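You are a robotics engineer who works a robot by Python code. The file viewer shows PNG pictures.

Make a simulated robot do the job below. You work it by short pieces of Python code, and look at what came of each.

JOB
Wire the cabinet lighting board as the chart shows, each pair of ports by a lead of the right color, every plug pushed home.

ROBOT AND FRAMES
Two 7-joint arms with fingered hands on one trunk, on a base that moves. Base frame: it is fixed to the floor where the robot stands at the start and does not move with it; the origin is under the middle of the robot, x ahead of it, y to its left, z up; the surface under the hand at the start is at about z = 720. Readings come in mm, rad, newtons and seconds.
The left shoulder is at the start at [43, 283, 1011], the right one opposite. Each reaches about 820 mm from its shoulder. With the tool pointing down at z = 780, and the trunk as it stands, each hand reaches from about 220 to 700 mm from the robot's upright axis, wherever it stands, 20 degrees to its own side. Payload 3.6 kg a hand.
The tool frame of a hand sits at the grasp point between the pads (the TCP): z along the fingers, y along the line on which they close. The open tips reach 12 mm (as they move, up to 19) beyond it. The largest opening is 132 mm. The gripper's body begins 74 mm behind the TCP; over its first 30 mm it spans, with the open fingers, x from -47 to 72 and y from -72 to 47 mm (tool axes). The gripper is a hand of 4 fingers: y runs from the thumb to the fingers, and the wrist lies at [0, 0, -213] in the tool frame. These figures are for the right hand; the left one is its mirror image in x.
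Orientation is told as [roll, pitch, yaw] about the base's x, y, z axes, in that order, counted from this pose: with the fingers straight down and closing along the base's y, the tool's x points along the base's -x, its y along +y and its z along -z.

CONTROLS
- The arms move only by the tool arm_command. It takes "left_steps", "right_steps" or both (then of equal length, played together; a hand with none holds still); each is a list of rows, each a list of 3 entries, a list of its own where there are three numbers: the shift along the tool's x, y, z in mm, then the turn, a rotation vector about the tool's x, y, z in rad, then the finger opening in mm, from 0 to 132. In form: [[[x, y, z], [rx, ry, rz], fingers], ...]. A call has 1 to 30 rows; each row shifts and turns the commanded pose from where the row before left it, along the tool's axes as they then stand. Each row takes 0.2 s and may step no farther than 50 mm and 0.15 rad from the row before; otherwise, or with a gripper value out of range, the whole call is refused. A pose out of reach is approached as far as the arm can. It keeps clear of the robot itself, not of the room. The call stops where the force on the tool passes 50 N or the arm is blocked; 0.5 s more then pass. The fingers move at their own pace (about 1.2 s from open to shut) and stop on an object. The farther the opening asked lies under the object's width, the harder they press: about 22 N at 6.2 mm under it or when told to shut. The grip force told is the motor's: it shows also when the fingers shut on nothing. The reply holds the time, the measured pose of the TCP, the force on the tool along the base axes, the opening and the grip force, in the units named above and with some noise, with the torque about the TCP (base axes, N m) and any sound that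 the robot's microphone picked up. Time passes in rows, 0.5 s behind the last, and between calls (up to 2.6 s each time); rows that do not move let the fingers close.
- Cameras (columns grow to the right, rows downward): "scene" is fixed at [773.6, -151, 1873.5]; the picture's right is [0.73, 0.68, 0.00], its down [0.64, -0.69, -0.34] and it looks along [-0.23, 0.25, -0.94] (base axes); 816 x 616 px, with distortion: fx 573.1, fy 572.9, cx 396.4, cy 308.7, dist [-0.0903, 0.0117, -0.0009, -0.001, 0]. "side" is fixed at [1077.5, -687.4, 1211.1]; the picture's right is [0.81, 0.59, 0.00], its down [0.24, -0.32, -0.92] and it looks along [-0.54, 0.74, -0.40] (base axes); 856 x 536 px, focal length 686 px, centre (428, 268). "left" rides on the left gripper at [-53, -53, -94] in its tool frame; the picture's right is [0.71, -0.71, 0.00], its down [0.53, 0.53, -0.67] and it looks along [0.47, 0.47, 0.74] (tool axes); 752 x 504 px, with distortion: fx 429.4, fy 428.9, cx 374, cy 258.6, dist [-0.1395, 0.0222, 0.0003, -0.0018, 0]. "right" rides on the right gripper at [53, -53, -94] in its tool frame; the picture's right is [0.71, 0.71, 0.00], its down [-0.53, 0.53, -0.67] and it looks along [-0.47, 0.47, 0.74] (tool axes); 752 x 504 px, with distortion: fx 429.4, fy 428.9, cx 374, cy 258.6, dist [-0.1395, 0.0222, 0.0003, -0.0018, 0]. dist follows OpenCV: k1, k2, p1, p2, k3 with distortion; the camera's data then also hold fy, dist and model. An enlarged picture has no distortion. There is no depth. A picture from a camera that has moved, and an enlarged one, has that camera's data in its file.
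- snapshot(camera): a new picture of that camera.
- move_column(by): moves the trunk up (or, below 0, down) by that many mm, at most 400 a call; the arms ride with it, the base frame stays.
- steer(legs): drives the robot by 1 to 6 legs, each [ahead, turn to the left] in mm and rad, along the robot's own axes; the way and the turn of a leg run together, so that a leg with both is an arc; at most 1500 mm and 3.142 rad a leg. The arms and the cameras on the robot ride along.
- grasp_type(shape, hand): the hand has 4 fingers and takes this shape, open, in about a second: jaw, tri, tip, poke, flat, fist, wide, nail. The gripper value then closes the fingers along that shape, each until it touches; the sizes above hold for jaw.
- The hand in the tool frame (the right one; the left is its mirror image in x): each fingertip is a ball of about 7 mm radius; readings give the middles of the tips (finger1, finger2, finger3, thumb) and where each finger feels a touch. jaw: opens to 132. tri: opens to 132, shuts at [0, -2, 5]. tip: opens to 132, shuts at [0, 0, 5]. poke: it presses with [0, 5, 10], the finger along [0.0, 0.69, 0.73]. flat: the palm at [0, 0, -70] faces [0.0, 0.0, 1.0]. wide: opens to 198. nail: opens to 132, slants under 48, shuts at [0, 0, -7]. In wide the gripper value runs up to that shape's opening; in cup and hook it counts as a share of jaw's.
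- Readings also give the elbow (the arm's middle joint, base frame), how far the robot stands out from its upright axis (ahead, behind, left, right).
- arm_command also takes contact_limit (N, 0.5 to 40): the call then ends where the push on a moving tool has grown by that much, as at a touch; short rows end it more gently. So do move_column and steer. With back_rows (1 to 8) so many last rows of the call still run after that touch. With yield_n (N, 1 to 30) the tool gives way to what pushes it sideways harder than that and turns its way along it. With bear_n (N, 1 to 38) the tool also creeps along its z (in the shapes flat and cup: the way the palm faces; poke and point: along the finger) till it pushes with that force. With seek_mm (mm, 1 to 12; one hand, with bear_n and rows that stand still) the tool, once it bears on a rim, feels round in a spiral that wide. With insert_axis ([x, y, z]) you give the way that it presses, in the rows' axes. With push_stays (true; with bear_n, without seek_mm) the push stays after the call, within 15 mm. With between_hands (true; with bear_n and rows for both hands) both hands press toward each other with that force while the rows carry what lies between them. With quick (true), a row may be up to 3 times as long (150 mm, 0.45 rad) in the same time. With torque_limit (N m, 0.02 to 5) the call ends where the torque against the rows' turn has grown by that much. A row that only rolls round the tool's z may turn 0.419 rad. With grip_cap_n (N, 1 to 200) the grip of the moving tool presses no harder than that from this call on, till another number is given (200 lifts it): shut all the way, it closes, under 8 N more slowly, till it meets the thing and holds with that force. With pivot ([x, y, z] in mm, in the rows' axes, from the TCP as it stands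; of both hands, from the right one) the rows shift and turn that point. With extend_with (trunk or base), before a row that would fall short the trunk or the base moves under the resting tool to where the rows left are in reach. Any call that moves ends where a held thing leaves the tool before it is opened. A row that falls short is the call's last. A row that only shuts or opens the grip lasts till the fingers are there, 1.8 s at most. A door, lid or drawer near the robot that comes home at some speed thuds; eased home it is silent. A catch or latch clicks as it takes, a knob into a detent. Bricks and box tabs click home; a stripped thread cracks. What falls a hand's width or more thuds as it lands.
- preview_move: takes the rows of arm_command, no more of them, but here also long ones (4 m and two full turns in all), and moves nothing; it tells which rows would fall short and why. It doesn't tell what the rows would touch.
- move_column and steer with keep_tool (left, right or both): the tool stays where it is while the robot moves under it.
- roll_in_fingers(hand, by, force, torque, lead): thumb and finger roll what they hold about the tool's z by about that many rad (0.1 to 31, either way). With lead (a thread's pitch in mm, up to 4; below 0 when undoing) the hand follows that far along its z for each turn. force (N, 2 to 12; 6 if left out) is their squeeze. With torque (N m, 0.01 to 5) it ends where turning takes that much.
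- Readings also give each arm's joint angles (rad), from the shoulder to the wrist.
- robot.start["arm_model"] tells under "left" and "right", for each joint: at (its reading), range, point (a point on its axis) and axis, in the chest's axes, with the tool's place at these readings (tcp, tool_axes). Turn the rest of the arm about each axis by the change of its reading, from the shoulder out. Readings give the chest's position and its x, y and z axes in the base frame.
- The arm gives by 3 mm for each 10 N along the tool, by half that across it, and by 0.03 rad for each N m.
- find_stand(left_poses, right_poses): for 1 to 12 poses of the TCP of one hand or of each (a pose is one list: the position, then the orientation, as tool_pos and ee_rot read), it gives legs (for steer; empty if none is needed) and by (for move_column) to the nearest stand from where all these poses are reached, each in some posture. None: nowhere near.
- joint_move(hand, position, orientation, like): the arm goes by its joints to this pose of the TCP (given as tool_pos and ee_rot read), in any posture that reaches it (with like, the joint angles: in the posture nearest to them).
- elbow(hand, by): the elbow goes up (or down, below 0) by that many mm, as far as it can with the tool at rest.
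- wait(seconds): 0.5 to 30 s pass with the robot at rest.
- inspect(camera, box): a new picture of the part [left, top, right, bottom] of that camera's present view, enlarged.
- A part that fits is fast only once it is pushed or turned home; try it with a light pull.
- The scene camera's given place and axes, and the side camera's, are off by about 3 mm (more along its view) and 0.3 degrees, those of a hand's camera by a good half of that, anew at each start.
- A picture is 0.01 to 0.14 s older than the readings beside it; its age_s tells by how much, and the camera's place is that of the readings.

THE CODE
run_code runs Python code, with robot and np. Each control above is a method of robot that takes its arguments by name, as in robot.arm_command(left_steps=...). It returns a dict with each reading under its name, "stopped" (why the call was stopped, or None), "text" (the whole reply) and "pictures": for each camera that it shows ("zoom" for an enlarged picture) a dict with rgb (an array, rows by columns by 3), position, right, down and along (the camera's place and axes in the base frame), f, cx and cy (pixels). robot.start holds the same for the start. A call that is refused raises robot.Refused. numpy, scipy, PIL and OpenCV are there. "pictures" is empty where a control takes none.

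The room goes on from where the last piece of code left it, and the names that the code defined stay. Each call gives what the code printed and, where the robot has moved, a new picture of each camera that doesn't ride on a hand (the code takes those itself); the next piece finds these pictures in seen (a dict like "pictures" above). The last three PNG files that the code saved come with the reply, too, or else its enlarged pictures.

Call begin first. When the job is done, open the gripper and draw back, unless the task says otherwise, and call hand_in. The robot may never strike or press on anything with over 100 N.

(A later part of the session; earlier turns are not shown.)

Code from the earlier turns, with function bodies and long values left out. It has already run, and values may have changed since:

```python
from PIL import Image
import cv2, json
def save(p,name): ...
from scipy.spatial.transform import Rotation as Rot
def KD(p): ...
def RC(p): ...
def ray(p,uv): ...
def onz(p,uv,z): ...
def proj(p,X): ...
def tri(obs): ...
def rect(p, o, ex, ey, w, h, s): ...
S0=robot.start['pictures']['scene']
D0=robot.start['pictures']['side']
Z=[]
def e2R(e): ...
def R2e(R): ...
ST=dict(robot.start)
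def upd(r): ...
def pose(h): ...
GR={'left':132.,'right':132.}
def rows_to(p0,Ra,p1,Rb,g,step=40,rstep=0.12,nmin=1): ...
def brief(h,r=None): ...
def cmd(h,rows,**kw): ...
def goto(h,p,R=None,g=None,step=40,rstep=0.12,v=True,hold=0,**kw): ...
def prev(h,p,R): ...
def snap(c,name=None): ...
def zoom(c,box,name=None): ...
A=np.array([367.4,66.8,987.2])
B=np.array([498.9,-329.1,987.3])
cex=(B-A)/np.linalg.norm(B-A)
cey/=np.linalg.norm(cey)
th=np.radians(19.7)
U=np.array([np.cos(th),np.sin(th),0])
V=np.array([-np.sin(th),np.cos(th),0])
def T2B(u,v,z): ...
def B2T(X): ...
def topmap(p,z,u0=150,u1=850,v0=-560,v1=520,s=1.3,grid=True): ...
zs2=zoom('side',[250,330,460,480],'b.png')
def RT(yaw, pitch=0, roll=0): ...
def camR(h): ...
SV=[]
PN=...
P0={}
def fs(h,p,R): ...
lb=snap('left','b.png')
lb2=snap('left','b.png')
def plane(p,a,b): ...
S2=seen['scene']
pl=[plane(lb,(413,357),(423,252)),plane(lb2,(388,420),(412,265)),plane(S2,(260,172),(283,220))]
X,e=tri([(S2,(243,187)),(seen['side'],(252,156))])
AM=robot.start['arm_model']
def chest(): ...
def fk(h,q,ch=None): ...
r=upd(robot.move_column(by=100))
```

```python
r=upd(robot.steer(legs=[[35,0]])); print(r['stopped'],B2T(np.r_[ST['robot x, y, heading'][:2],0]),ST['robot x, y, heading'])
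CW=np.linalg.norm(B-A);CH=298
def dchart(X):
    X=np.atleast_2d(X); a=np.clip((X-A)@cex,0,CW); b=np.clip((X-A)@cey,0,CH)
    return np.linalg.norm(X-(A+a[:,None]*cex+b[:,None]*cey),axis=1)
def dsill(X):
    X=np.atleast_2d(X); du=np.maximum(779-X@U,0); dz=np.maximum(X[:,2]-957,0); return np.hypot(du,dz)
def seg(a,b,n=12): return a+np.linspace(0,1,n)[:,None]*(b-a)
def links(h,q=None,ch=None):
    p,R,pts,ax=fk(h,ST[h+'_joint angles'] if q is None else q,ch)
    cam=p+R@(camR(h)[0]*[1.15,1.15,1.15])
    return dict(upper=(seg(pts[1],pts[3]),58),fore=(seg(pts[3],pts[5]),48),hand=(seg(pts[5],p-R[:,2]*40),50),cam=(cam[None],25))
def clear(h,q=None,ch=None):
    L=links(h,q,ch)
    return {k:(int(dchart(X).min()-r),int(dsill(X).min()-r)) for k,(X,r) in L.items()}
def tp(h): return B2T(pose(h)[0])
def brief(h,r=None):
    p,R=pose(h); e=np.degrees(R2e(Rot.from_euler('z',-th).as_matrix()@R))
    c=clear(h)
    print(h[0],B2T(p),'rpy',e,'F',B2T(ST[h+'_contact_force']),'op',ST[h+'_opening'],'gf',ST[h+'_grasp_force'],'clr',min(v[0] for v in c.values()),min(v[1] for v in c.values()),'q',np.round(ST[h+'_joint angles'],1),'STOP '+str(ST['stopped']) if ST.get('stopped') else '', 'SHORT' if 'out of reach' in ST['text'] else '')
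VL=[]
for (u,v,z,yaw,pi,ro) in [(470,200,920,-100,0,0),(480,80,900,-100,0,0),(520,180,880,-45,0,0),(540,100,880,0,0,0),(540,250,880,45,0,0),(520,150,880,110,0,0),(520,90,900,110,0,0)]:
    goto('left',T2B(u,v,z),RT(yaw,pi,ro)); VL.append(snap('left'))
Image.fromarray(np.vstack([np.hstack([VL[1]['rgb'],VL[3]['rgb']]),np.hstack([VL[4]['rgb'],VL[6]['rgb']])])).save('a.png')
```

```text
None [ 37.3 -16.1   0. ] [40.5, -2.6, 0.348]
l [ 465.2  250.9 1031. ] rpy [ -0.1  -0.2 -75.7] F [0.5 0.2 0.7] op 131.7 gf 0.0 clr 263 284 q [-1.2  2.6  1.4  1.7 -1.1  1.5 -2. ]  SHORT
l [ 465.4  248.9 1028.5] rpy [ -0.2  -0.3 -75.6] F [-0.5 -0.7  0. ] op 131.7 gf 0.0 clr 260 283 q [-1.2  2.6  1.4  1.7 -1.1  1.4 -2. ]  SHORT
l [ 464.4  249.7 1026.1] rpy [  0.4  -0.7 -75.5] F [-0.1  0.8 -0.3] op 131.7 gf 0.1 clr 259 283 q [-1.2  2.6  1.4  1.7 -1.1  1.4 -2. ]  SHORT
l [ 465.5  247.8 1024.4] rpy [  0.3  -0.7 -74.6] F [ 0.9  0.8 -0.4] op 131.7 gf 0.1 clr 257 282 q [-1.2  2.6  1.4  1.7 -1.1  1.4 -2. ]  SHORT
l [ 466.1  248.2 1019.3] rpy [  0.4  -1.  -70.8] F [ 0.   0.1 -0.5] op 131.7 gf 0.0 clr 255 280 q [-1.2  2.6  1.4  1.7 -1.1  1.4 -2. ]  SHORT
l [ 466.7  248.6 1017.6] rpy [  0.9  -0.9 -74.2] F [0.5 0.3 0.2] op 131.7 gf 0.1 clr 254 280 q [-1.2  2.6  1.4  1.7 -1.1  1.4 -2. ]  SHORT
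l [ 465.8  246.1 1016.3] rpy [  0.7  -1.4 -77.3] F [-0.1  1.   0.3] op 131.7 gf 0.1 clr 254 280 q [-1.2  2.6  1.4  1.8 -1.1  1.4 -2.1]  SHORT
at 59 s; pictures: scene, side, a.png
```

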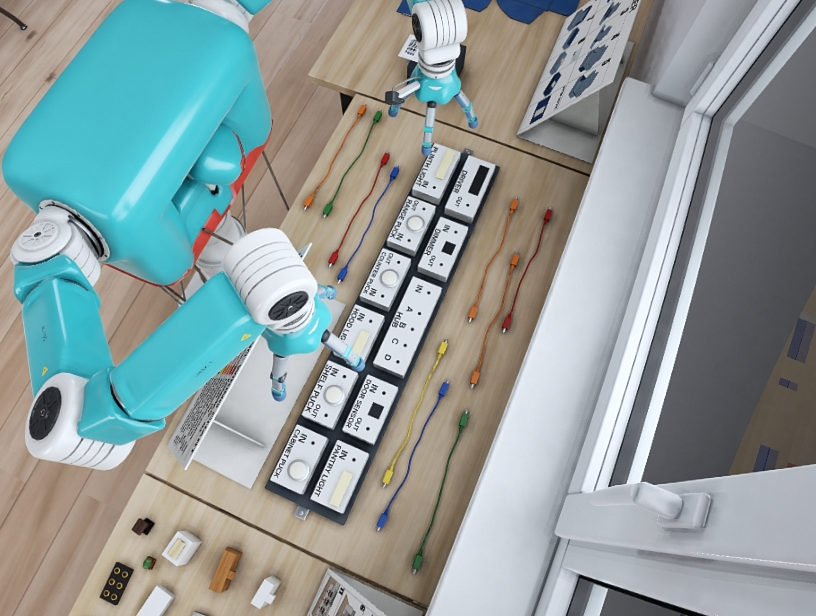

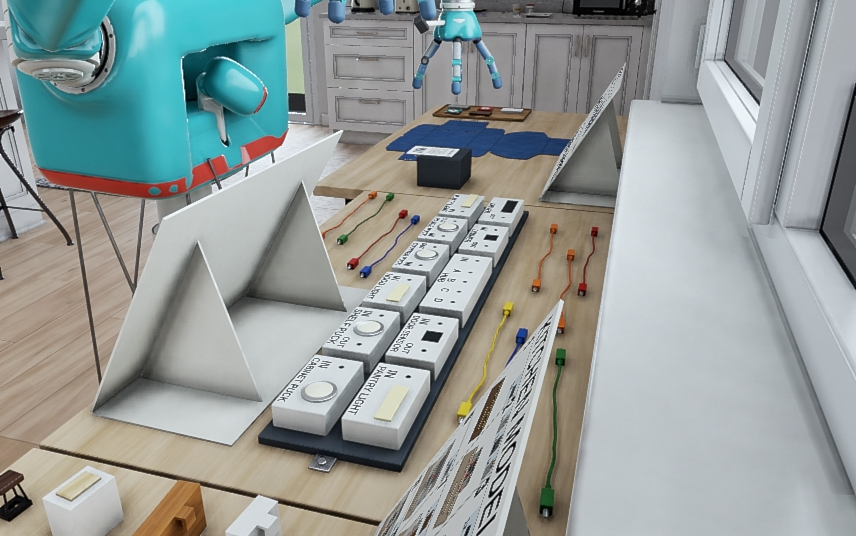

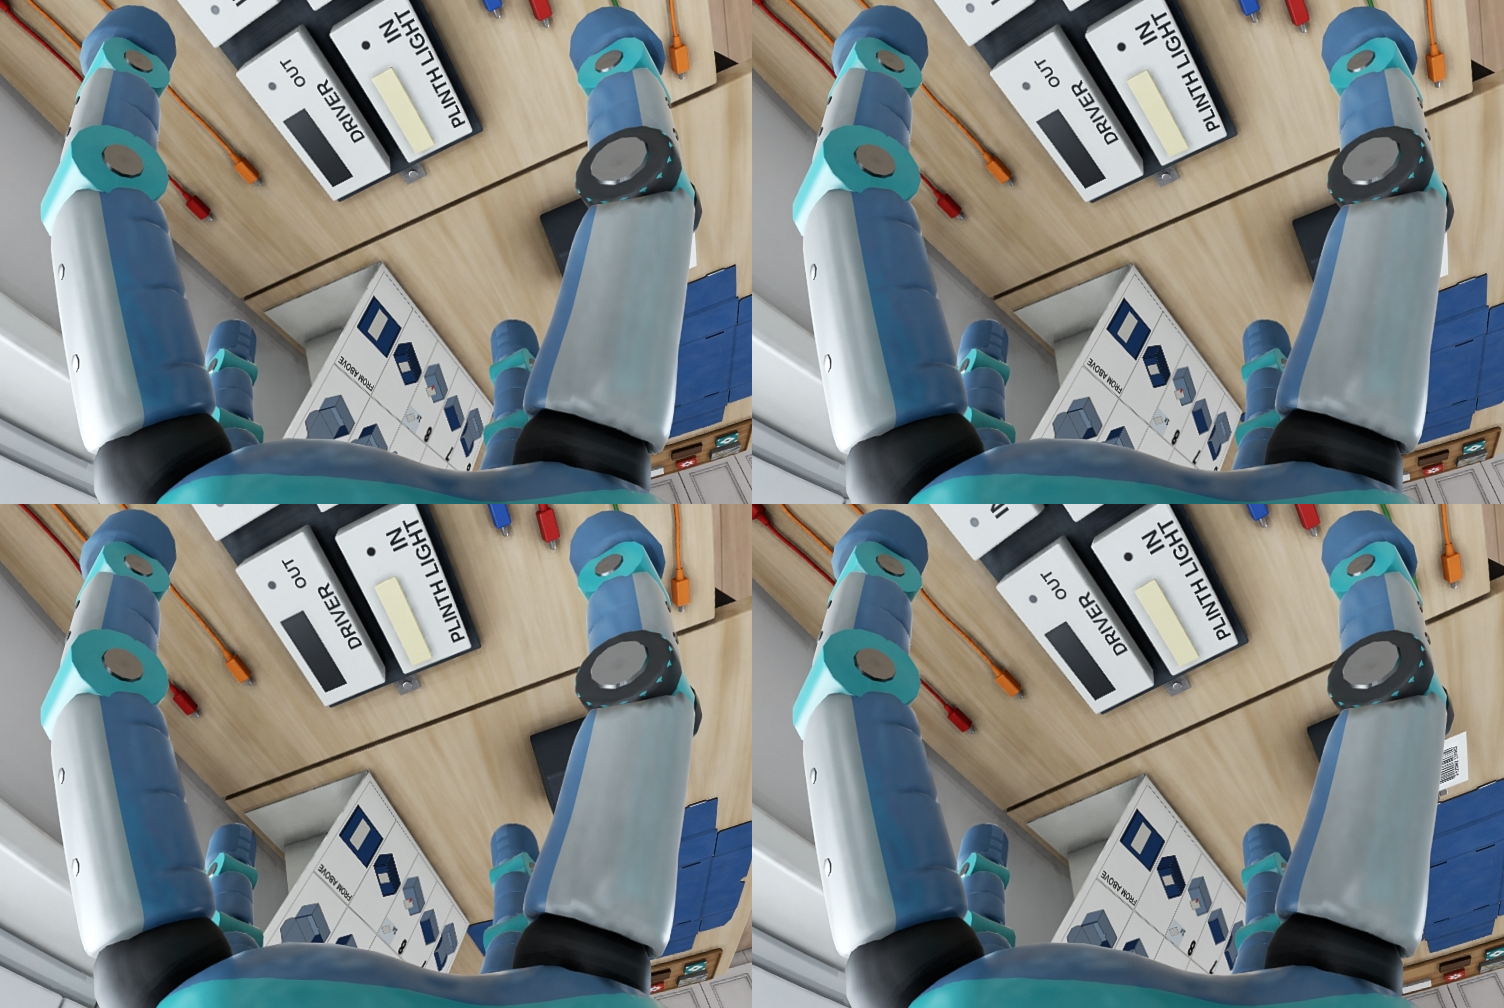

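```python
LIM={h:np.array(AM[h]['range']) for h in AM}
def ik(h,p,R,q0,ch=None,it=60,center=0.0):
    q=np.array(q0,float);lo,hi=LIM[h].T
    for k in range(it):
        pp,RR,pts,ax=fk(h,q,ch)
        e=np.r_[(p-pp)/300,Rot.from_matrix(R@RR.T).as_rotvec()]
        J=np.vstack([np.cross(ax,pp-pts).T/300,ax.T])
        Ji=J.T@np.linalg.inv(J@J.T+1e-3*np.eye(6))
        dq=Ji@e
        if center:
            s=(q-(lo+hi)/2)/((hi-lo)/2); dq+=(np.eye(7)-Ji@J)@(-center*s**5*(k<it-10))
        dq*=min(1,0.4/max(1e-9,np.abs(dq).max()))
        q=np.clip(q+dq,lo+0.01,hi-0.01)
        if not center and np.linalg.norm(e)<1e-3: break
    return q,np.linalg.norm(e)
def iks(h,p,R,n=25,ch=None):
    rng=np.random.default_rng(0);lo,hi=LIM[h].T;out=[]
    for i in range(n):
        q,e=ik(h,p,R,rng.uniform(lo,hi),ch,it=50,center=0.3)
        if e<5e-3 and not any(np.abs(q-o).max()<0.25 for o in out): out.append(q)
    return out
np.set_printoptions(precision=2)
for q in iks('left',T2B(480,200,950),RT(0)):
    lo,hi=LIM['left'].T; print(q,np.minimum(q-lo,hi-q).min().round(2),B2T(fk('left',q)[2][3]).round())
for q in iks('right',T2B(520,-200,950),RT(0)):
    lo,hi=LIM['right'].T; print(q,np.minimum(q-lo,hi-q).min().round(2),B2T(fk('right',q)[2][3]).round(),clear('right',q))
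np.set_printoptions(precision=1)
```

```text
[ 1.83  1.07 -1.71  1.88 -1.28  1.27 -0.49] 0.63 [ 325.  432. 1241.]
[ 1.56  1.07 -1.35  1.88 -1.42  1.49 -0.44] 0.52 [ 331.  448. 1183.]
[ 1.8   1.08 -1.67  1.88  1.84 -1.29  2.66] 0.34 [ 326.  434. 1235.]
[ 1.74  0.93 -1.58  1.68 -1.31  1.36  2.62] 0.38 [ 354. -431. 1215.] {'upper': (162, 439), 'fore': (166, 282), 'hand': (104, 211), 'cam': (93, 310)}
[ 1.71  0.93 -1.54  1.68  1.81 -1.39 -0.52] 0.62 [ 355. -433. 1209.] {'upper': (157, 435), 'fore': (163, 282), 'hand': (104, 211), 'cam': (93, 310)}
[ 1.93  0.91 -1.86  1.67 -1.15  1.19  2.55] 0.45 [ 347. -412. 1258.] {'upper': (194, 468), 'fore': (181, 282), 'hand': (104, 211), 'cam': (93, 310)}
at 59 s; pictures: none, as the robot has not moved
```

```python
class Halt(Exception): pass
def goto(h,p,R=None,g=None,step=40,rstep=0.12,v=True,hold=0,ok=False,**kw):
    p0,Ra=pose(h)
    if R is None: R=Ra
    if g is None: g=GR[h]
    rows=rows_to(p0,Ra,p,R,g,step,rstep)+[[[0,0,0],[0,0,0],float(g)]]*hold
    for i in range(0,len(rows),30):
        r=cmd(h,rows[i:i+30],**kw)
        if r['stopped'] or 'out of reach' in r['text']: break
    bad=(r['stopped'] and not ok) or 'out of reach' in r['text']
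    if v or bad: brief(h)
    if bad: raise Halt(r['text'][-500:])
    return r
def jm(h,p,R,like):
    r=upd(robot.joint_move(hand=h,position=[float(x) for x in p],orientation=[float(x) for x in R2e(R)],like=[float(x) for x in like])); brief(h); return r
goto('left',T2B(420,330,1100),RT(-40))
qt,e=ik('left',T2B(440,330,1100),RT(0),[1.83,1.07,-1.71,1.88,-1.28,1.27,-0.49],center=0.3); print(qt,e)
q0=np.array(ST['left_joint angles'])
for s in np.linspace(0,1,7):
    q=q0+s*(qt-q0); p,R,pts,ax=fk('left',q); print(B2T(p),B2T(pts[3]))
```

```text
l [ 419.5  331.3 1100.8] rpy [  0.3   0.  -40.3] F [-0.3  0.1  0.1] op 131.7 gf 0.1 clr 357 354 q [-0.8  2.3  1.1  1.8 -1.   1.6 -1.6]  
[ 2.   1.5 -1.6  1.9 -1.1  1.7 -0.8] 1.0254719767278883e-15
[ 419.2  330.7 1101.9] [ 178.   489.9 1296.6]
[ 404.2  405.7 1129.4] [ 121.   514.  1296.6]
[ 391.   448.9 1125.2] [  90.8  539.8 1266.3]
[ 396.9  449.4 1101.7] [  98.7  557.9 1228.7]
[ 416.8  413.2 1082.9] [ 137.9  560.2 1209.2]
[ 434.   363.5 1081.8] [ 186.3  543.  1224. ]
[ 440.  330. 1100.] [ 216.1  509.1 1273.3]
at 60 s; pictures: scene, side
```

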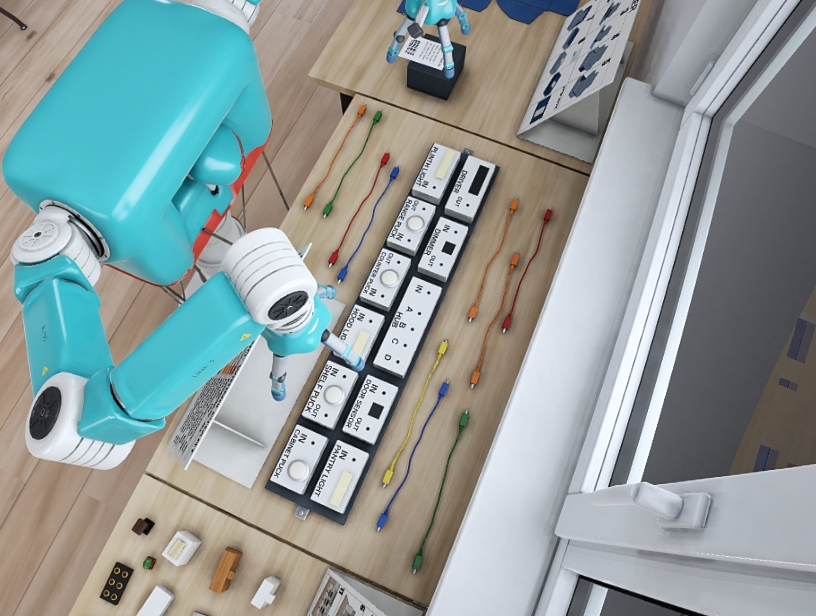

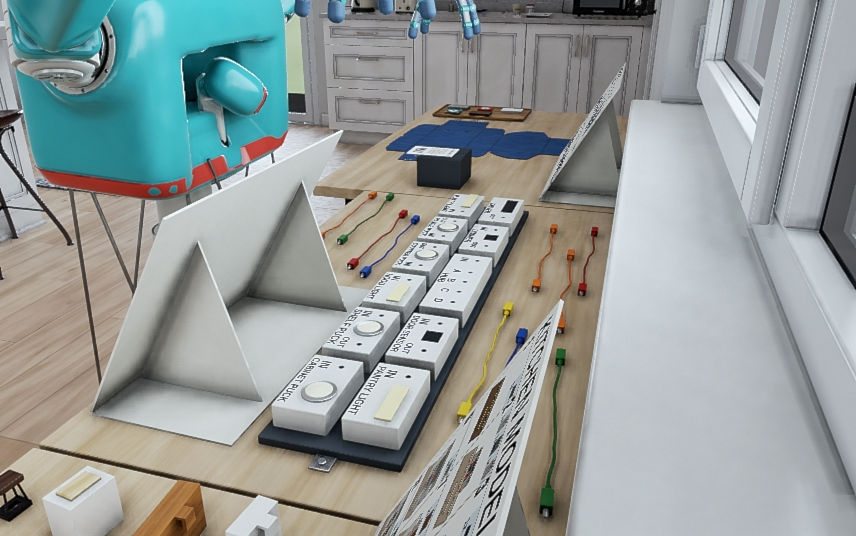

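```python
jm('left',T2B(440,330,1100),RT(0),qt)
VL=[]
for (u,v,z,yaw,pi,ro) in [(470,200,920,-100,0,0),(480,80,900,-120,0,0),(520,130,880,-45,0,0),(540,100,880,0,0,0),(540,220,880,45,0,0),(520,200,880,120,0,0),(520,90,900,135,0,0)]:
    goto('left',T2B(u,v,z),RT(yaw,pi,ro),hold=1); VL.append(snap('left'))
Image.fromarray(np.vstack([np.hstack([VL[1]['rgb'],VL[3]['rgb']]),np.hstack([VL[4]['rgb'],VL[6]['rgb']])])).save('a.png')
```

```text
l [ 440.5  330.9 1100.7] rpy [-0.   0.1  0.1] F [-0.2  0.2 -0.4] op 131.7 gf 0.1 clr 375 336 q [ 2.   1.5 -1.6  1.9 -1.1  1.7 -0.8]  
l [469.3 200.9 920.6] rpy [  -0.1    0.1 -100.3] F [-0.2 -0.2 -0.2] op 131.7 gf 0.0 clr 191 259 q [ 1.7  1.1 -1.6  1.9 -1.4  1.3 -2.2]  
l [480.8  78.3 900. ] rpy [  -0.2   -0.2 -119.6] F [-0.7 -0.5  0.4] op 131.7 gf 0.0 clr 96 247 q [ 1.7  0.7 -1.6  1.7 -1.4  1.3 -2.3]  
l [520.3 129.7 880.1] rpy [ -0.1   0.  -45.1] F [-0.  -0.4  0.1] op 131.7 gf 0.1 clr 159 208 q [ 1.7  0.8 -1.7  1.6 -1.4  1.2 -1.2]  
l [540.3 100.3 880.1] rpy [-0.1  0.1 -0.1] F [-0.5 -0.3  0. ] op 131.7 gf 0.0 clr 185 157 q [ 1.7  0.7 -1.7  1.5 -1.3  1.2 -0.5]  
l [538.5 219.4 880.2] rpy [-0.1 -0.3 45.3] F [ 0.5  0.5 -0.3] op 131.7 gf 0.1 clr 277 134 q [ 1.7  1.  -1.8  1.6 -1.3  1.2  0.1]  
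l [520.1 200.9 880.3] rpy [  0.1   0.2 120. ] F [ 0.6  0.4 -0.3] op 131.7 gf 0.0 clr 252 208 q [ 1.8  0.9 -1.9  1.7 -1.3  1.1  1.5]  
l [519.6  90.5 897.5] rpy [  0.2  -0.1 134.7] F [0.2 0.2 1. ] op 131.7 gf 0.1 clr 164 209 q [ 1.9  0.7 -1.9  1.6 -1.2  1.1  1.9]
at 81 s; pictures: scene, side, a.png
```

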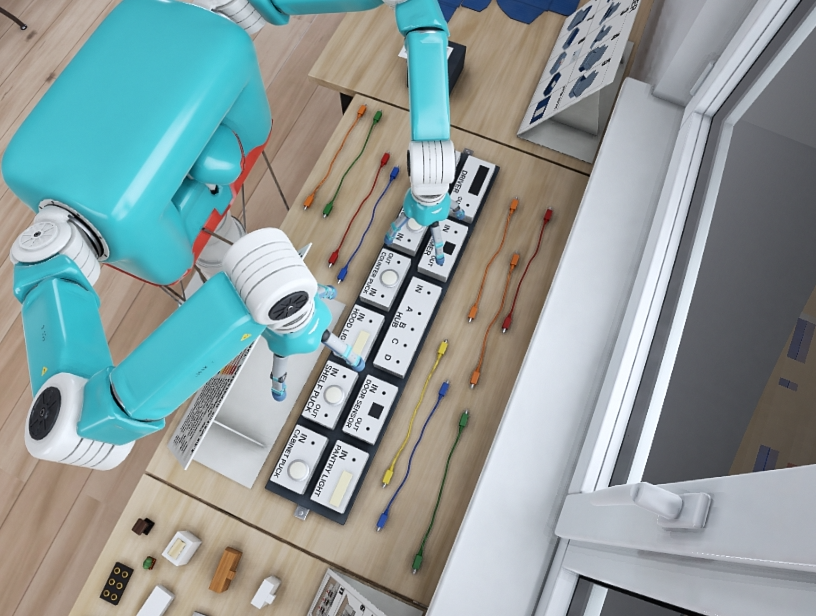

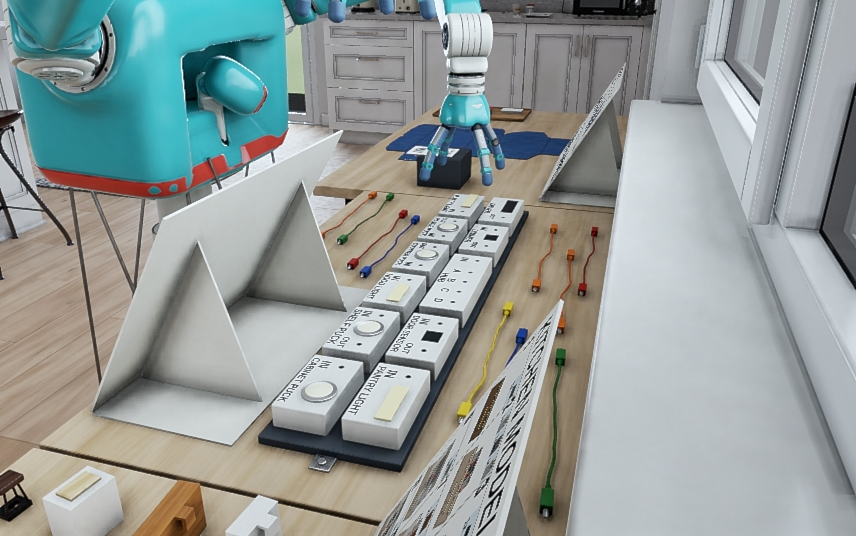

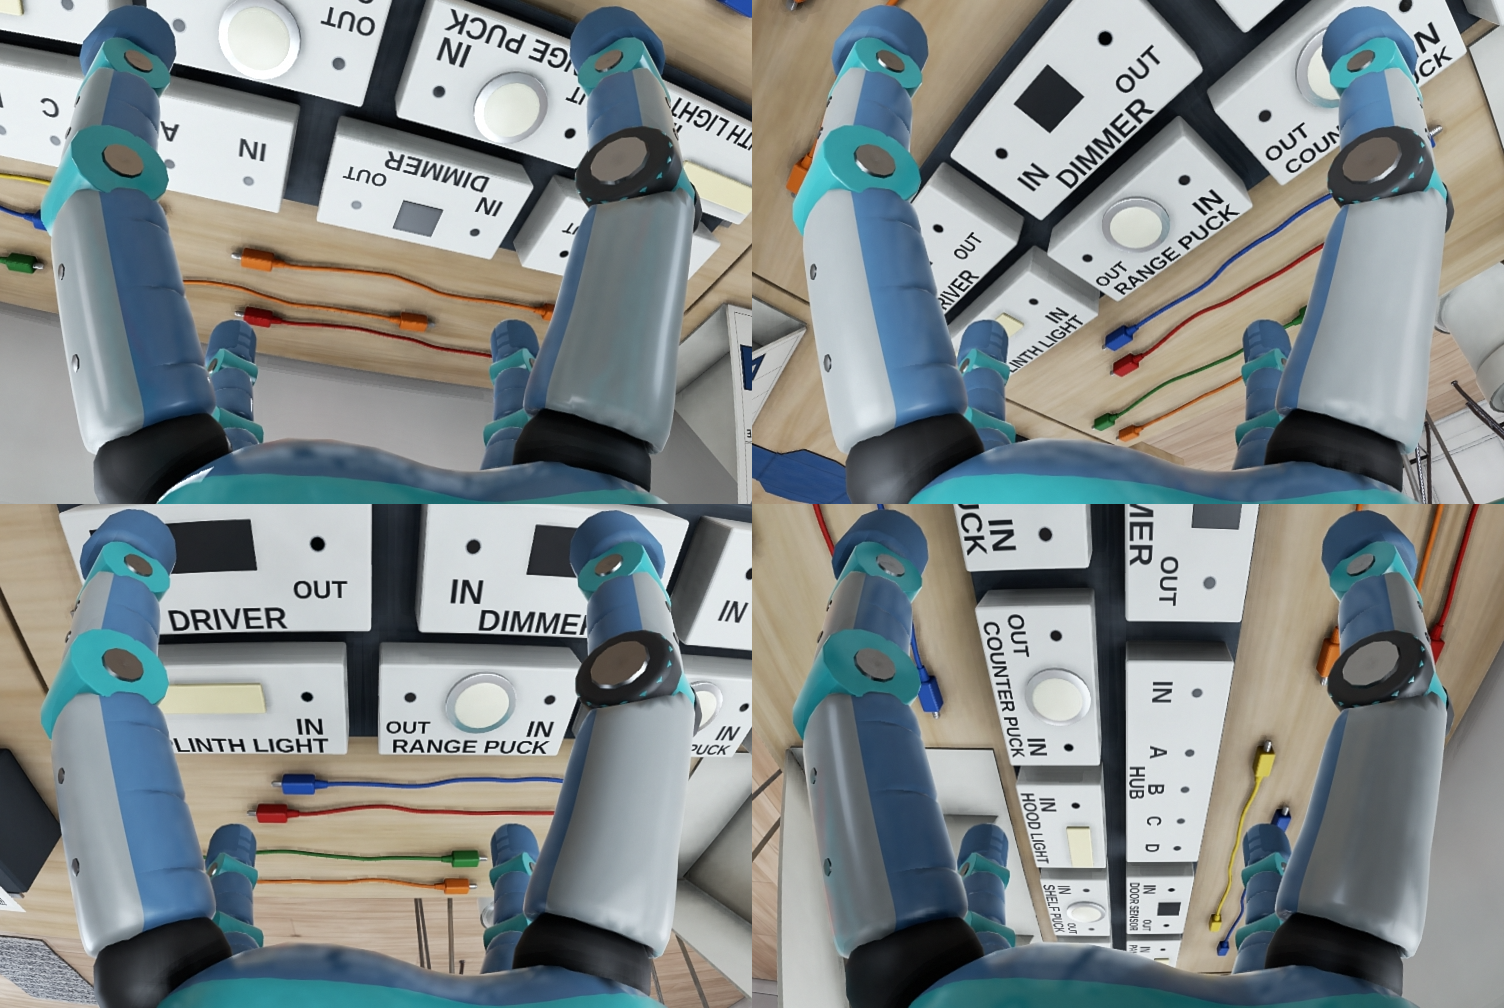

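```python
goto('left',T2B(450,300,960),RT(20))
def predict(h,p,R,n=6):
    p0,Ra=pose(h);q=np.array(ST[h+'_joint angles']);rv=Rot.from_matrix(Ra.T@R).as_rotvec();m=[1e3,1e3];em=0
    for s in np.linspace(0,1,n+1)[1:]:
        q,e=ik(h,p0+s*(np.array(p)-p0),Ra@Rot.from_rotvec(rv*s).as_matrix(),q); c=clear(h,q); em=max(em,e)
        m=[min(m[0],min(v[0] for v in c.values())),min(m[1],min(v[1] for v in c.values()))]
    return m,em,q
def go(h,p,R=None,minc=15,**kw):
    if R is None: R=pose(h)[1]
    m,e,q=predict(h,p,R)
    if min(m)<minc: raise Halt(f'clearance {m} e {e} q {q}')
    return goto(h,p,R,**kw)
VR=[]
go('right',T2B(560,-260,1100),RT(-45))
for (u,v,z,yaw,pi,ro) in [(550,-260,980,-45,0,0),(520,-280,900,-45,0,0),(520,-130,900,-45,0,0),(530,-100,880,45,0,0),(530,-300,880,45,0,0),(570,-280,880,120,0,0),(560,-140,880,120,0,0),(540,-140,880,0,0,0),(540,-200,880,-120,0,0),(540,-30,880,-120,0,0)]:
    go('right',T2B(u,v,z),RT(yaw,pi,ro),hold=1); VR.append(snap('right'))
Image.fromarray(np.vstack([np.hstack([VR[1]['rgb'],VR[3]['rgb']]),np.hstack([VR[5]['rgb'],VR[8]['rgb']])])).save('a.png')
```

```text
l [449.7 298.9 962.4] rpy [ 0.1 -0.2 20.2] F [ 0.2 -0.7 -0.4] op 131.7 gf 0.0 clr 319 252 q [ 1.8  1.4 -1.7  2.  -1.3  1.3 -0.3]  
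r [ 560.1 -258.9 1099. ] rpy [  0.3   0.3 -45. ] F [-0.2  0.2  0. ] op 131.8 gf 0.0 clr 193 237 q [ 1.9  1.  -1.4  1.3  1.9 -1.7 -0. ]  
r [ 550.6 -260.2  979.8] rpy [ -0.4  -0.1 -45. ] F [0.8 0.8 0.5] op 131.8 gf 0.0 clr 116 189 q [ 1.7  1.  -1.5  1.5  1.8 -1.5  0.1]  
r [ 520.2 -281.   900.5] rpy [  0.1  -0.3 -44.9] F [-0.2  0.1  0. ] op 131.8 gf 0.1 clr 46 210 q [ 1.5  1.1 -1.5  1.7  1.7 -1.3  0.1]  
r [ 518.6 -129.8  900.4] rpy [ -0.1   0.3 -44.9] F [-0.5  0.4 -0.3] op 131.8 gf 0.0 clr 44 211 q [ 1.6  0.7 -1.5  1.6  1.7 -1.4  0.4]  
r [ 529.9 -100.2  879.7] rpy [ 0.1  0.1 45. ] F [ 0.7 -0.1 -0.4] op 131.8 gf 0.0 clr 97 200 q [ 1.6  0.6 -1.5  1.5  1.6 -1.4 -1.2]  
r [ 532.  -298.6  879.7] rpy [ 0.1  0.  44.9] F [ 0.   0.4 -0.2] op 131.8 gf 0.0 clr 102 199 q [ 1.4  1.1 -1.5  1.7  1.6 -1.3 -1.5]  
r [ 568.2 -279.7  880.3] rpy [ -0.2   0.2 120.2] F [-0.8 -0.2  0. ] op 131.8 gf 0.0 clr 99 107 q [ 1.4  1.  -1.4  1.5  1.6 -1.4 -2.9]  
r [ 559.7 -141.1  879.9] rpy [ -0.2   0.3 119.9] F [ 0.3 -0.  -0.9] op 131.8 gf 0.0 clr 91 115 q [ 1.5  0.6 -1.4  1.4  1.6 -1.4 -2.6]  
r [ 540.7 -139.8  880.8] rpy [ 0.1  0.6 -0.2] F [0.1 0.2 0.3] op 131.8 gf 0.0 clr 89 189 q [ 1.5  0.7 -1.5  1.5  1.6 -1.4 -0.5]  
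r [ 541.5 -199.7  881. ] rpy [   0.1    0.4 -120.2] F [ 0.  -0.5  0.3] op 131.8 gf 0.1 clr 115 188 q [ 1.6  0.8 -1.5  1.6  1.7 -1.3  1.5]  
r [538.4 -30.5 879.2] rpy [   0.2   -0.4 -119.7] F [-0.4  0.8 -0.1] op 131.8 gf 0.0 clr 98 192 q [ 1.6  0.4 -1.5  1.2  1.7 -1.4  1.7]
at 110 s; pictures: scene, side, a.png
```

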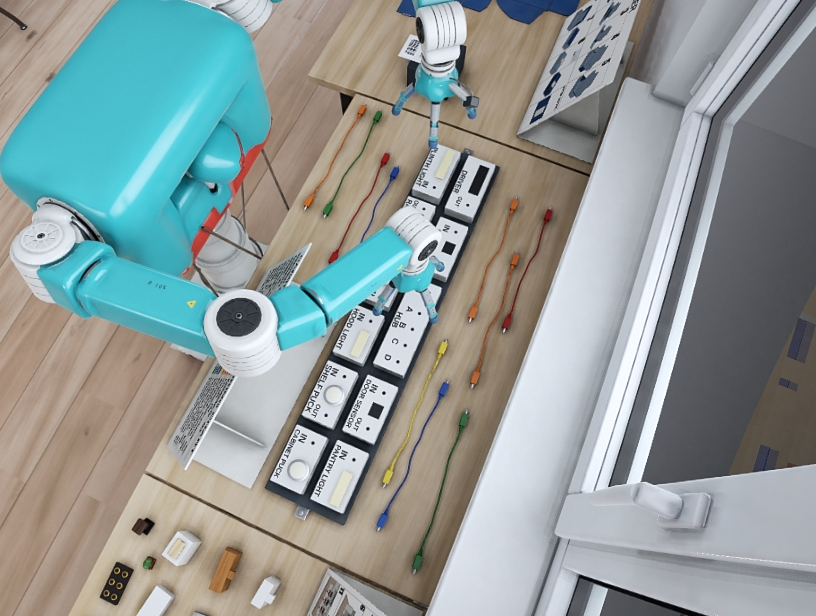

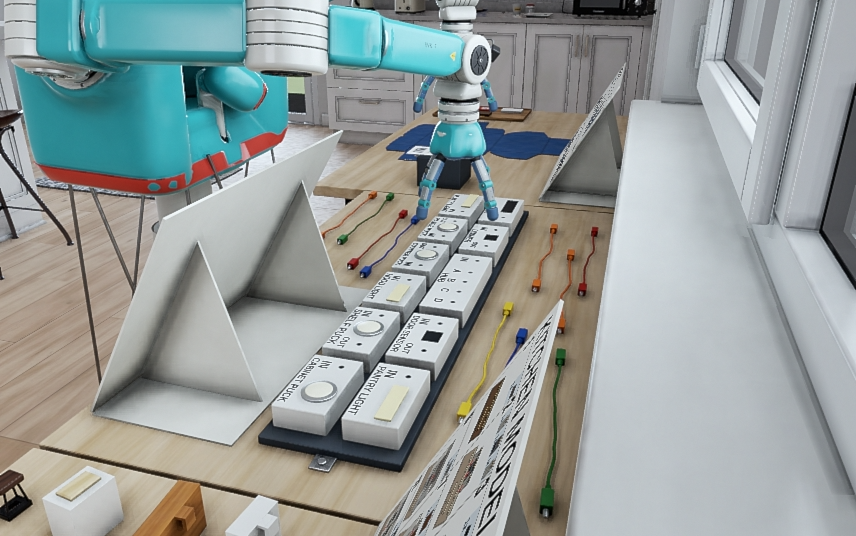

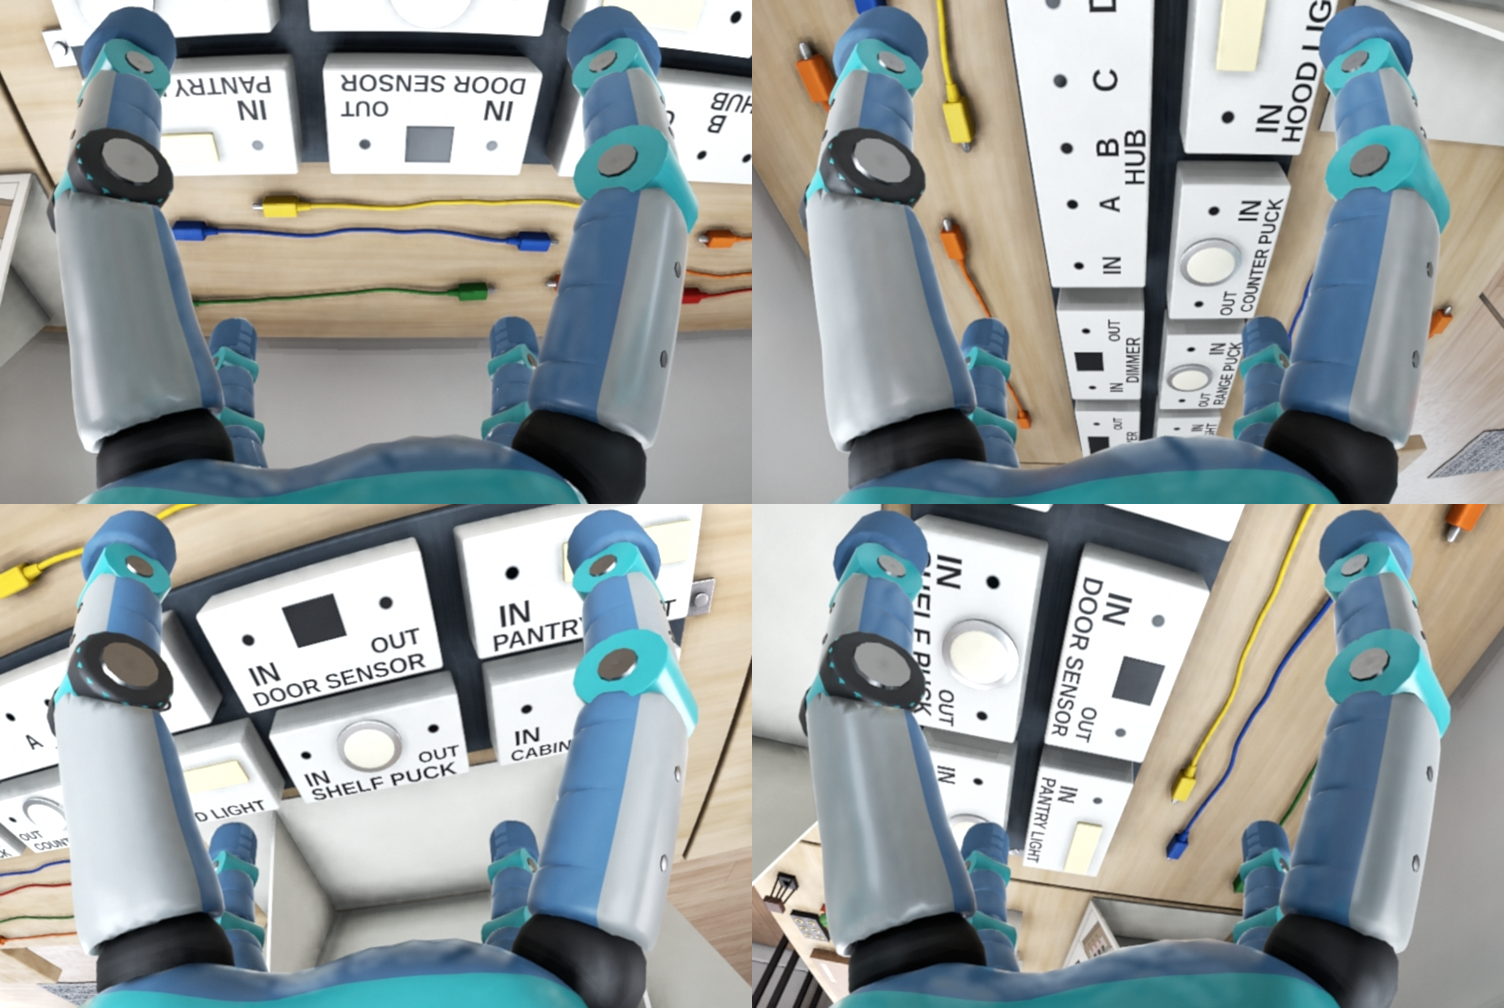

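```python
from scipy.optimize import least_squares
from scipy import ndimage as ndi
def findport(p,X,rad=7,s=5):
    W=36; o=np.array(X)+U*W/2+V*W/2
    uv=proj(p,np.array([X+U*9,X-U*9,X+V*9,X-V*9]))
    H,Wd=p['rgb'].shape[:2]
    if (uv<2).any() or (uv[:,0]>Wd-2).any() or (uv[:,1]>H-2).any(): return None
    im=rect(p,o,-V,-U,W,W,s).astype(float); g=im.mean(2)
    yy,xx=np.mgrid[-35:36,-35:36]/s; rr=np.hypot(xx,yy)
    k1=(rr<3.0)*1.;k1/=k1.sum();k2=((rr>4.6)&(rr<6.8))*1.;k2/=k2.sum()
    a=cv2.filter2D(g,-1,k1);b=cv2.filter2D(g,-1,k2);sd=np.sqrt(np.maximum(cv2.filter2D(g*g,-1,k2)-b*b,0))
    sc=b-a-3*sd
    Y,Xx=np.mgrid[:g.shape[0],:g.shape[1]]; sc[np.hypot(Y/s-W/2,Xx/s-W/2)>rad]=-1e3
    j,i=np.unravel_index(sc.argmax(),sc.shape)
    if sc[j,i]<15 or b[j,i]<140: return None
    m=np.hypot(Y-j,Xx-i)<5.3*s; w=np.clip((b[j,i]-g)/(b[j,i]-a[j,i])-0.15,0,0.7)*m
    j,i=(w*Y).sum()/w.sum(),(w*Xx).sum()/w.sum()
    area=(((b[int(j),int(i)]-g)>(b[int(j),int(i)]-a[int(j),int(i)])/2)&m).sum()/s/s
    Xn=o-V*i/s-U*j/s
    return proj(p,Xn),Xn,2*np.sqrt(area/np.pi)
OBS=[]
zs3=zoom('side',[330,260,520,390]);zs4=zoom('side',[380,190,540,300])
for c,lst in [('left',VL+SV),('right',VR),('scene',Z),('side',[zs2,zs3,zs4])]:
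    for p in lst:
        for n in PN:
            f=findport(p,P0[n]-[0,0,1],rad=8 if c!='side' else 11)
            if f: OBS.append((c,p,n,f[0],f[2]))
print(len(OBS),{c:sum(o[0]==c for o in OBS) for c in('left','right','scene','side')},np.median([o[4] for o in OBS]))
CAL={c:np.zeros(6) for c in('left','right','scene','side')}
def corr(p,x):
    q=dict(p);R=RC(p); 
    u_,s_,vt=np.linalg.svd(R);R=u_@vt
    q['position']=np.array(p['position'])+R.T@x[:3]
    R2=Rot.from_rotvec(x[3:]/1000).as_matrix()@R; q['right'],q['down'],q['along']=R2; return q
def res(x,full=False):
    Pp=x[:60].reshape(20,3);Cc=dict(zip(CAL,x[60:].reshape(4,6)));out=[];cache={}
    for c,p,n,uv,d in OBS:
        if id(p) not in cache: cache[id(p)]=corr(p,Cc[c])
        q=cache[id(p)];X=Pp[PN.index(n)]
        out.append((proj(q,X)-uv)*np.linalg.norm(X-q['position'])/q['f']/0.5)
    if full: return np.array(out)*0.5
    pri=[Cc[c]/np.array([2,2,2,3,3,3] if c in('left','right') else [4,4,6,5,5,5]) for c in CAL]
    return np.r_[np.ravel(out),np.ravel(pri),(Pp[:,2]-Pp[:,2].mean())/0.1]
x0=np.r_[np.ravel([P0[n] for n in PN]),np.zeros(24)]
sol=least_squares(res,x0,loss='soft_l1',max_nfev=25)
e=res(sol.x,True)
for c in CAL: 
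    m=[o[0]==c for o in OBS]; print(c,np.sqrt((e[m]**2).mean()).round(2),np.abs(e[m]).max().round(2))
PORT={n:sol.x[3*i:3*i+3] for i,n in enumerate(PN)}
CAL=dict(zip(CAL,sol.x[60:].reshape(4,6))); print(CAL)
for n in PN: print(n,B2T(PORT[n]),sum(o[2]==n for o in OBS))
```

```text
220 {'left': 75, 'right': 86, 'scene': 30, 'side': 29} 6.618114560725705
left 0.61 1.82
right 0.92 2.6
scene 0.09 0.26
side 0.07 0.2
{'left': array([ 0.1,  0.6,  0.1, -4.9, -0.4,  0.5]), 'right': array([ 0.9,  0.4, -0.4, -0.2,  0.5, -1.2]), 'scene': array([-0.6, -1.4,  2.9,  0. ,  3.4,  1.7]), 'side': array([0.2, 1.7, 0.1, 1.5, 0.1, 2. ])}
DRV_OUT [563.3 245.8 762.8] 12
DIM_IN [563.1 173.1 762.8] 13
DIM_OUT [563.1  89.4 762.8] 13
HUB_IN [563.3  19.4 762.8] 10
HUB_A [563.2 -30.3 762.8] 12
HUB_B [562.9 -67.1 762.8] 13
HUB_C [ 562.9 -104.   762.8] 13
HUB_D [ 563.1 -140.8  762.8] 9
DOOR_IN [ 562.8 -209.5  762.8] 12
DOOR_OUT [ 562.7 -285.6  762.8] 11
PAN_IN [ 562.7 -349.4  762.8] 10
PLI_IN [478.8 257.9 762.8] 11
RNG_OUT [478.6 198.1 762.8] 13
RNG_IN [478.5 114.3 762.8] 12
CNT_OUT [478.3  58.5 762.8] 9
CNT_IN [478.3 -25.4 762.8] 12
HOOD_IN [478.3 -85.1 762.8] 11
SHF_IN [ 478.  -210.6  762.8] 9
SHF_OUT [ 477.8 -294.3  762.8] 9
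CAB_IN [ 477.7 -352.3  762.8] 6
at 110 s; pictures: 159_zoom.png, 160_zoom.png
```

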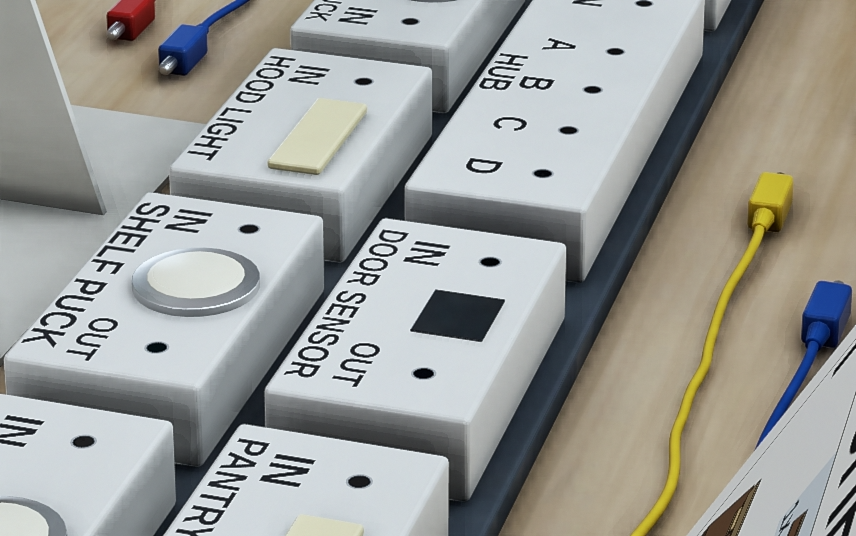

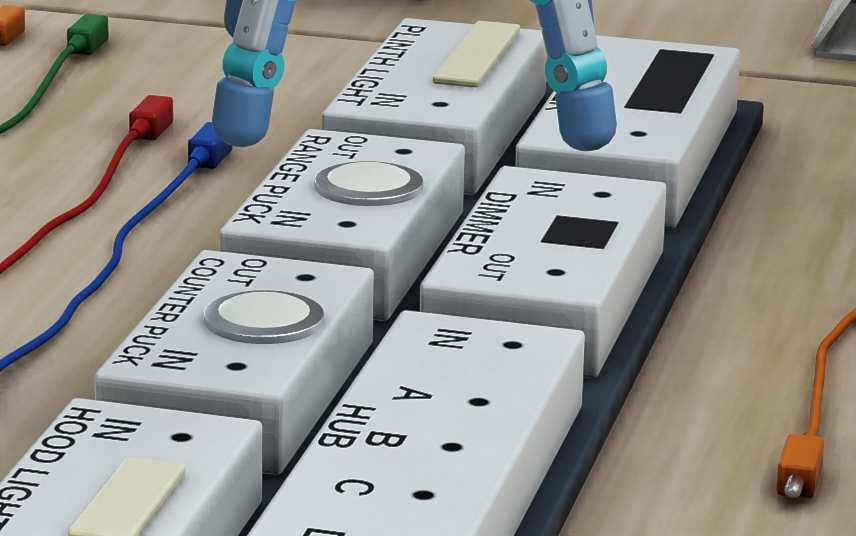

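```python
def snap(c,name=None):
    p=corr(robot.snapshot(camera=c)['pictures'][c],CAL[c])
    if name: save(p,name)
    return p
def zoom(c,box,name=None):
    p=corr(robot.inspect(camera=c,box=[int(b) for b in box])['pictures']['zoom'],CAL[c])
    if name: save(p,name)
    return p
SC=corr(S0,CAL['scene']);SD=corr(D0,CAL['side'])
def zat(c,X,w=136,name=None):
    p={'scene':SC,'side':SD}[c]; H,W=p['rgb'].shape[:2]; h=w*H/W
    uv=proj(p,X); x=np.clip(uv[0]-w/2,0,W-w); y=np.clip(uv[1]-h/2,0,H-h)
    return zoom(c,[x,y,x+w,y+h],name)
def patch(p,u,v,z,W=80,s=8,H=None):
    H=H or W
    im=rect(p,T2B(u+H/2,v+W/2,z),-V,-U,W,H,s).copy()
    st=10 if W<150 else (20 if W<350 else 50)
    for a in range(int(np.ceil((u-H/2)/st))*st,int(u+H/2),st):
        y=int((u+H/2-a)*s); cv2.line(im,(0,y),(10,y),(255,0,255),1); cv2.putText(im,str(a),(11,y+4),0,0.38,(255,0,255),1)
    for b in range(int(np.ceil((v-W/2)/st))*st,int(v+W/2),st):
        x=int((v+W/2-b)*s); cv2.line(im,(x,0),(x,10),(255,0,255),1); cv2.putText(im,str(b),(x-12,22),0,0.38,(255,0,255),1)
    return im
def show(ims,name='a.png',cols=2,h=None):
    ims=[i['rgb'] if isinstance(i,dict) else i for i in ims]
    h=h or ims[0].shape[0]
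    ims=[cv2.resize(i,(int(i.shape[1]*h/i.shape[0]),h),interpolation=cv2.INTER_AREA) for i in ims]
    rows=[np.hstack(ims[i:i+cols]) for i in range(0,len(ims),cols)]; w=max(r.shape[1] for r in rows)
    Image.fromarray(np.vstack([np.pad(r,((0,0),(0,w-r.shape[1]),(0,0))) for r in rows])).save(name)
go('right',T2B(560,-250,920),RT(0))
go('left',T2B(340,300,900),RT(-90))
upd(robot.grasp_type(shape='tip',hand='left')); GR['left']=132
go('left',T2B(335,300,800),RT(-90),g=60,hold=3)
l1=snap('left'); z1=zat('scene',T2B(340,300,730)); z2=zat('scene',T2B(340,30,730)); z3=zat('side',T2B(340,30,730),100)
show([patch(l1,345,300,734),patch(z2,345,25,734),l1,z3],h=560)
print(ST['left_fingertips'])
```

```text
r [ 560.7 -250.1  919.3] rpy [-0.1 -0.2 -0.2] F [-0.4  0.   0.2] op 131.8 gf 0.0 clr 112 169 q [ 1.5  0.9 -1.4  1.5  1.7 -1.5 -0.7]  
l [340.7 299.4 900.1] rpy [  0.3  -0.1 -90.2] F [0.3 0.2 0.1] op 131.7 gf 0.1 clr 289 388 q [ 1.6  1.6 -1.7  2.5 -1.6  1.2 -2. ]  
l [336.6 299.3 798.8] rpy [ -0.1   0.3 -89.9] F [-0.1  0.8  0.5] op 59.6 gf 0.1 clr 275 393 q [ 1.4  1.4 -1.9  2.4 -1.9  1.  -1.8]  
[[-96.0, 0.0, -9.2], [0.3, 32.9, 4.9], [96.2, 0.7, -9.3], [0.0, -37.2, 5.6]]
at 121 s; pictures: scene, side, a.png
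```

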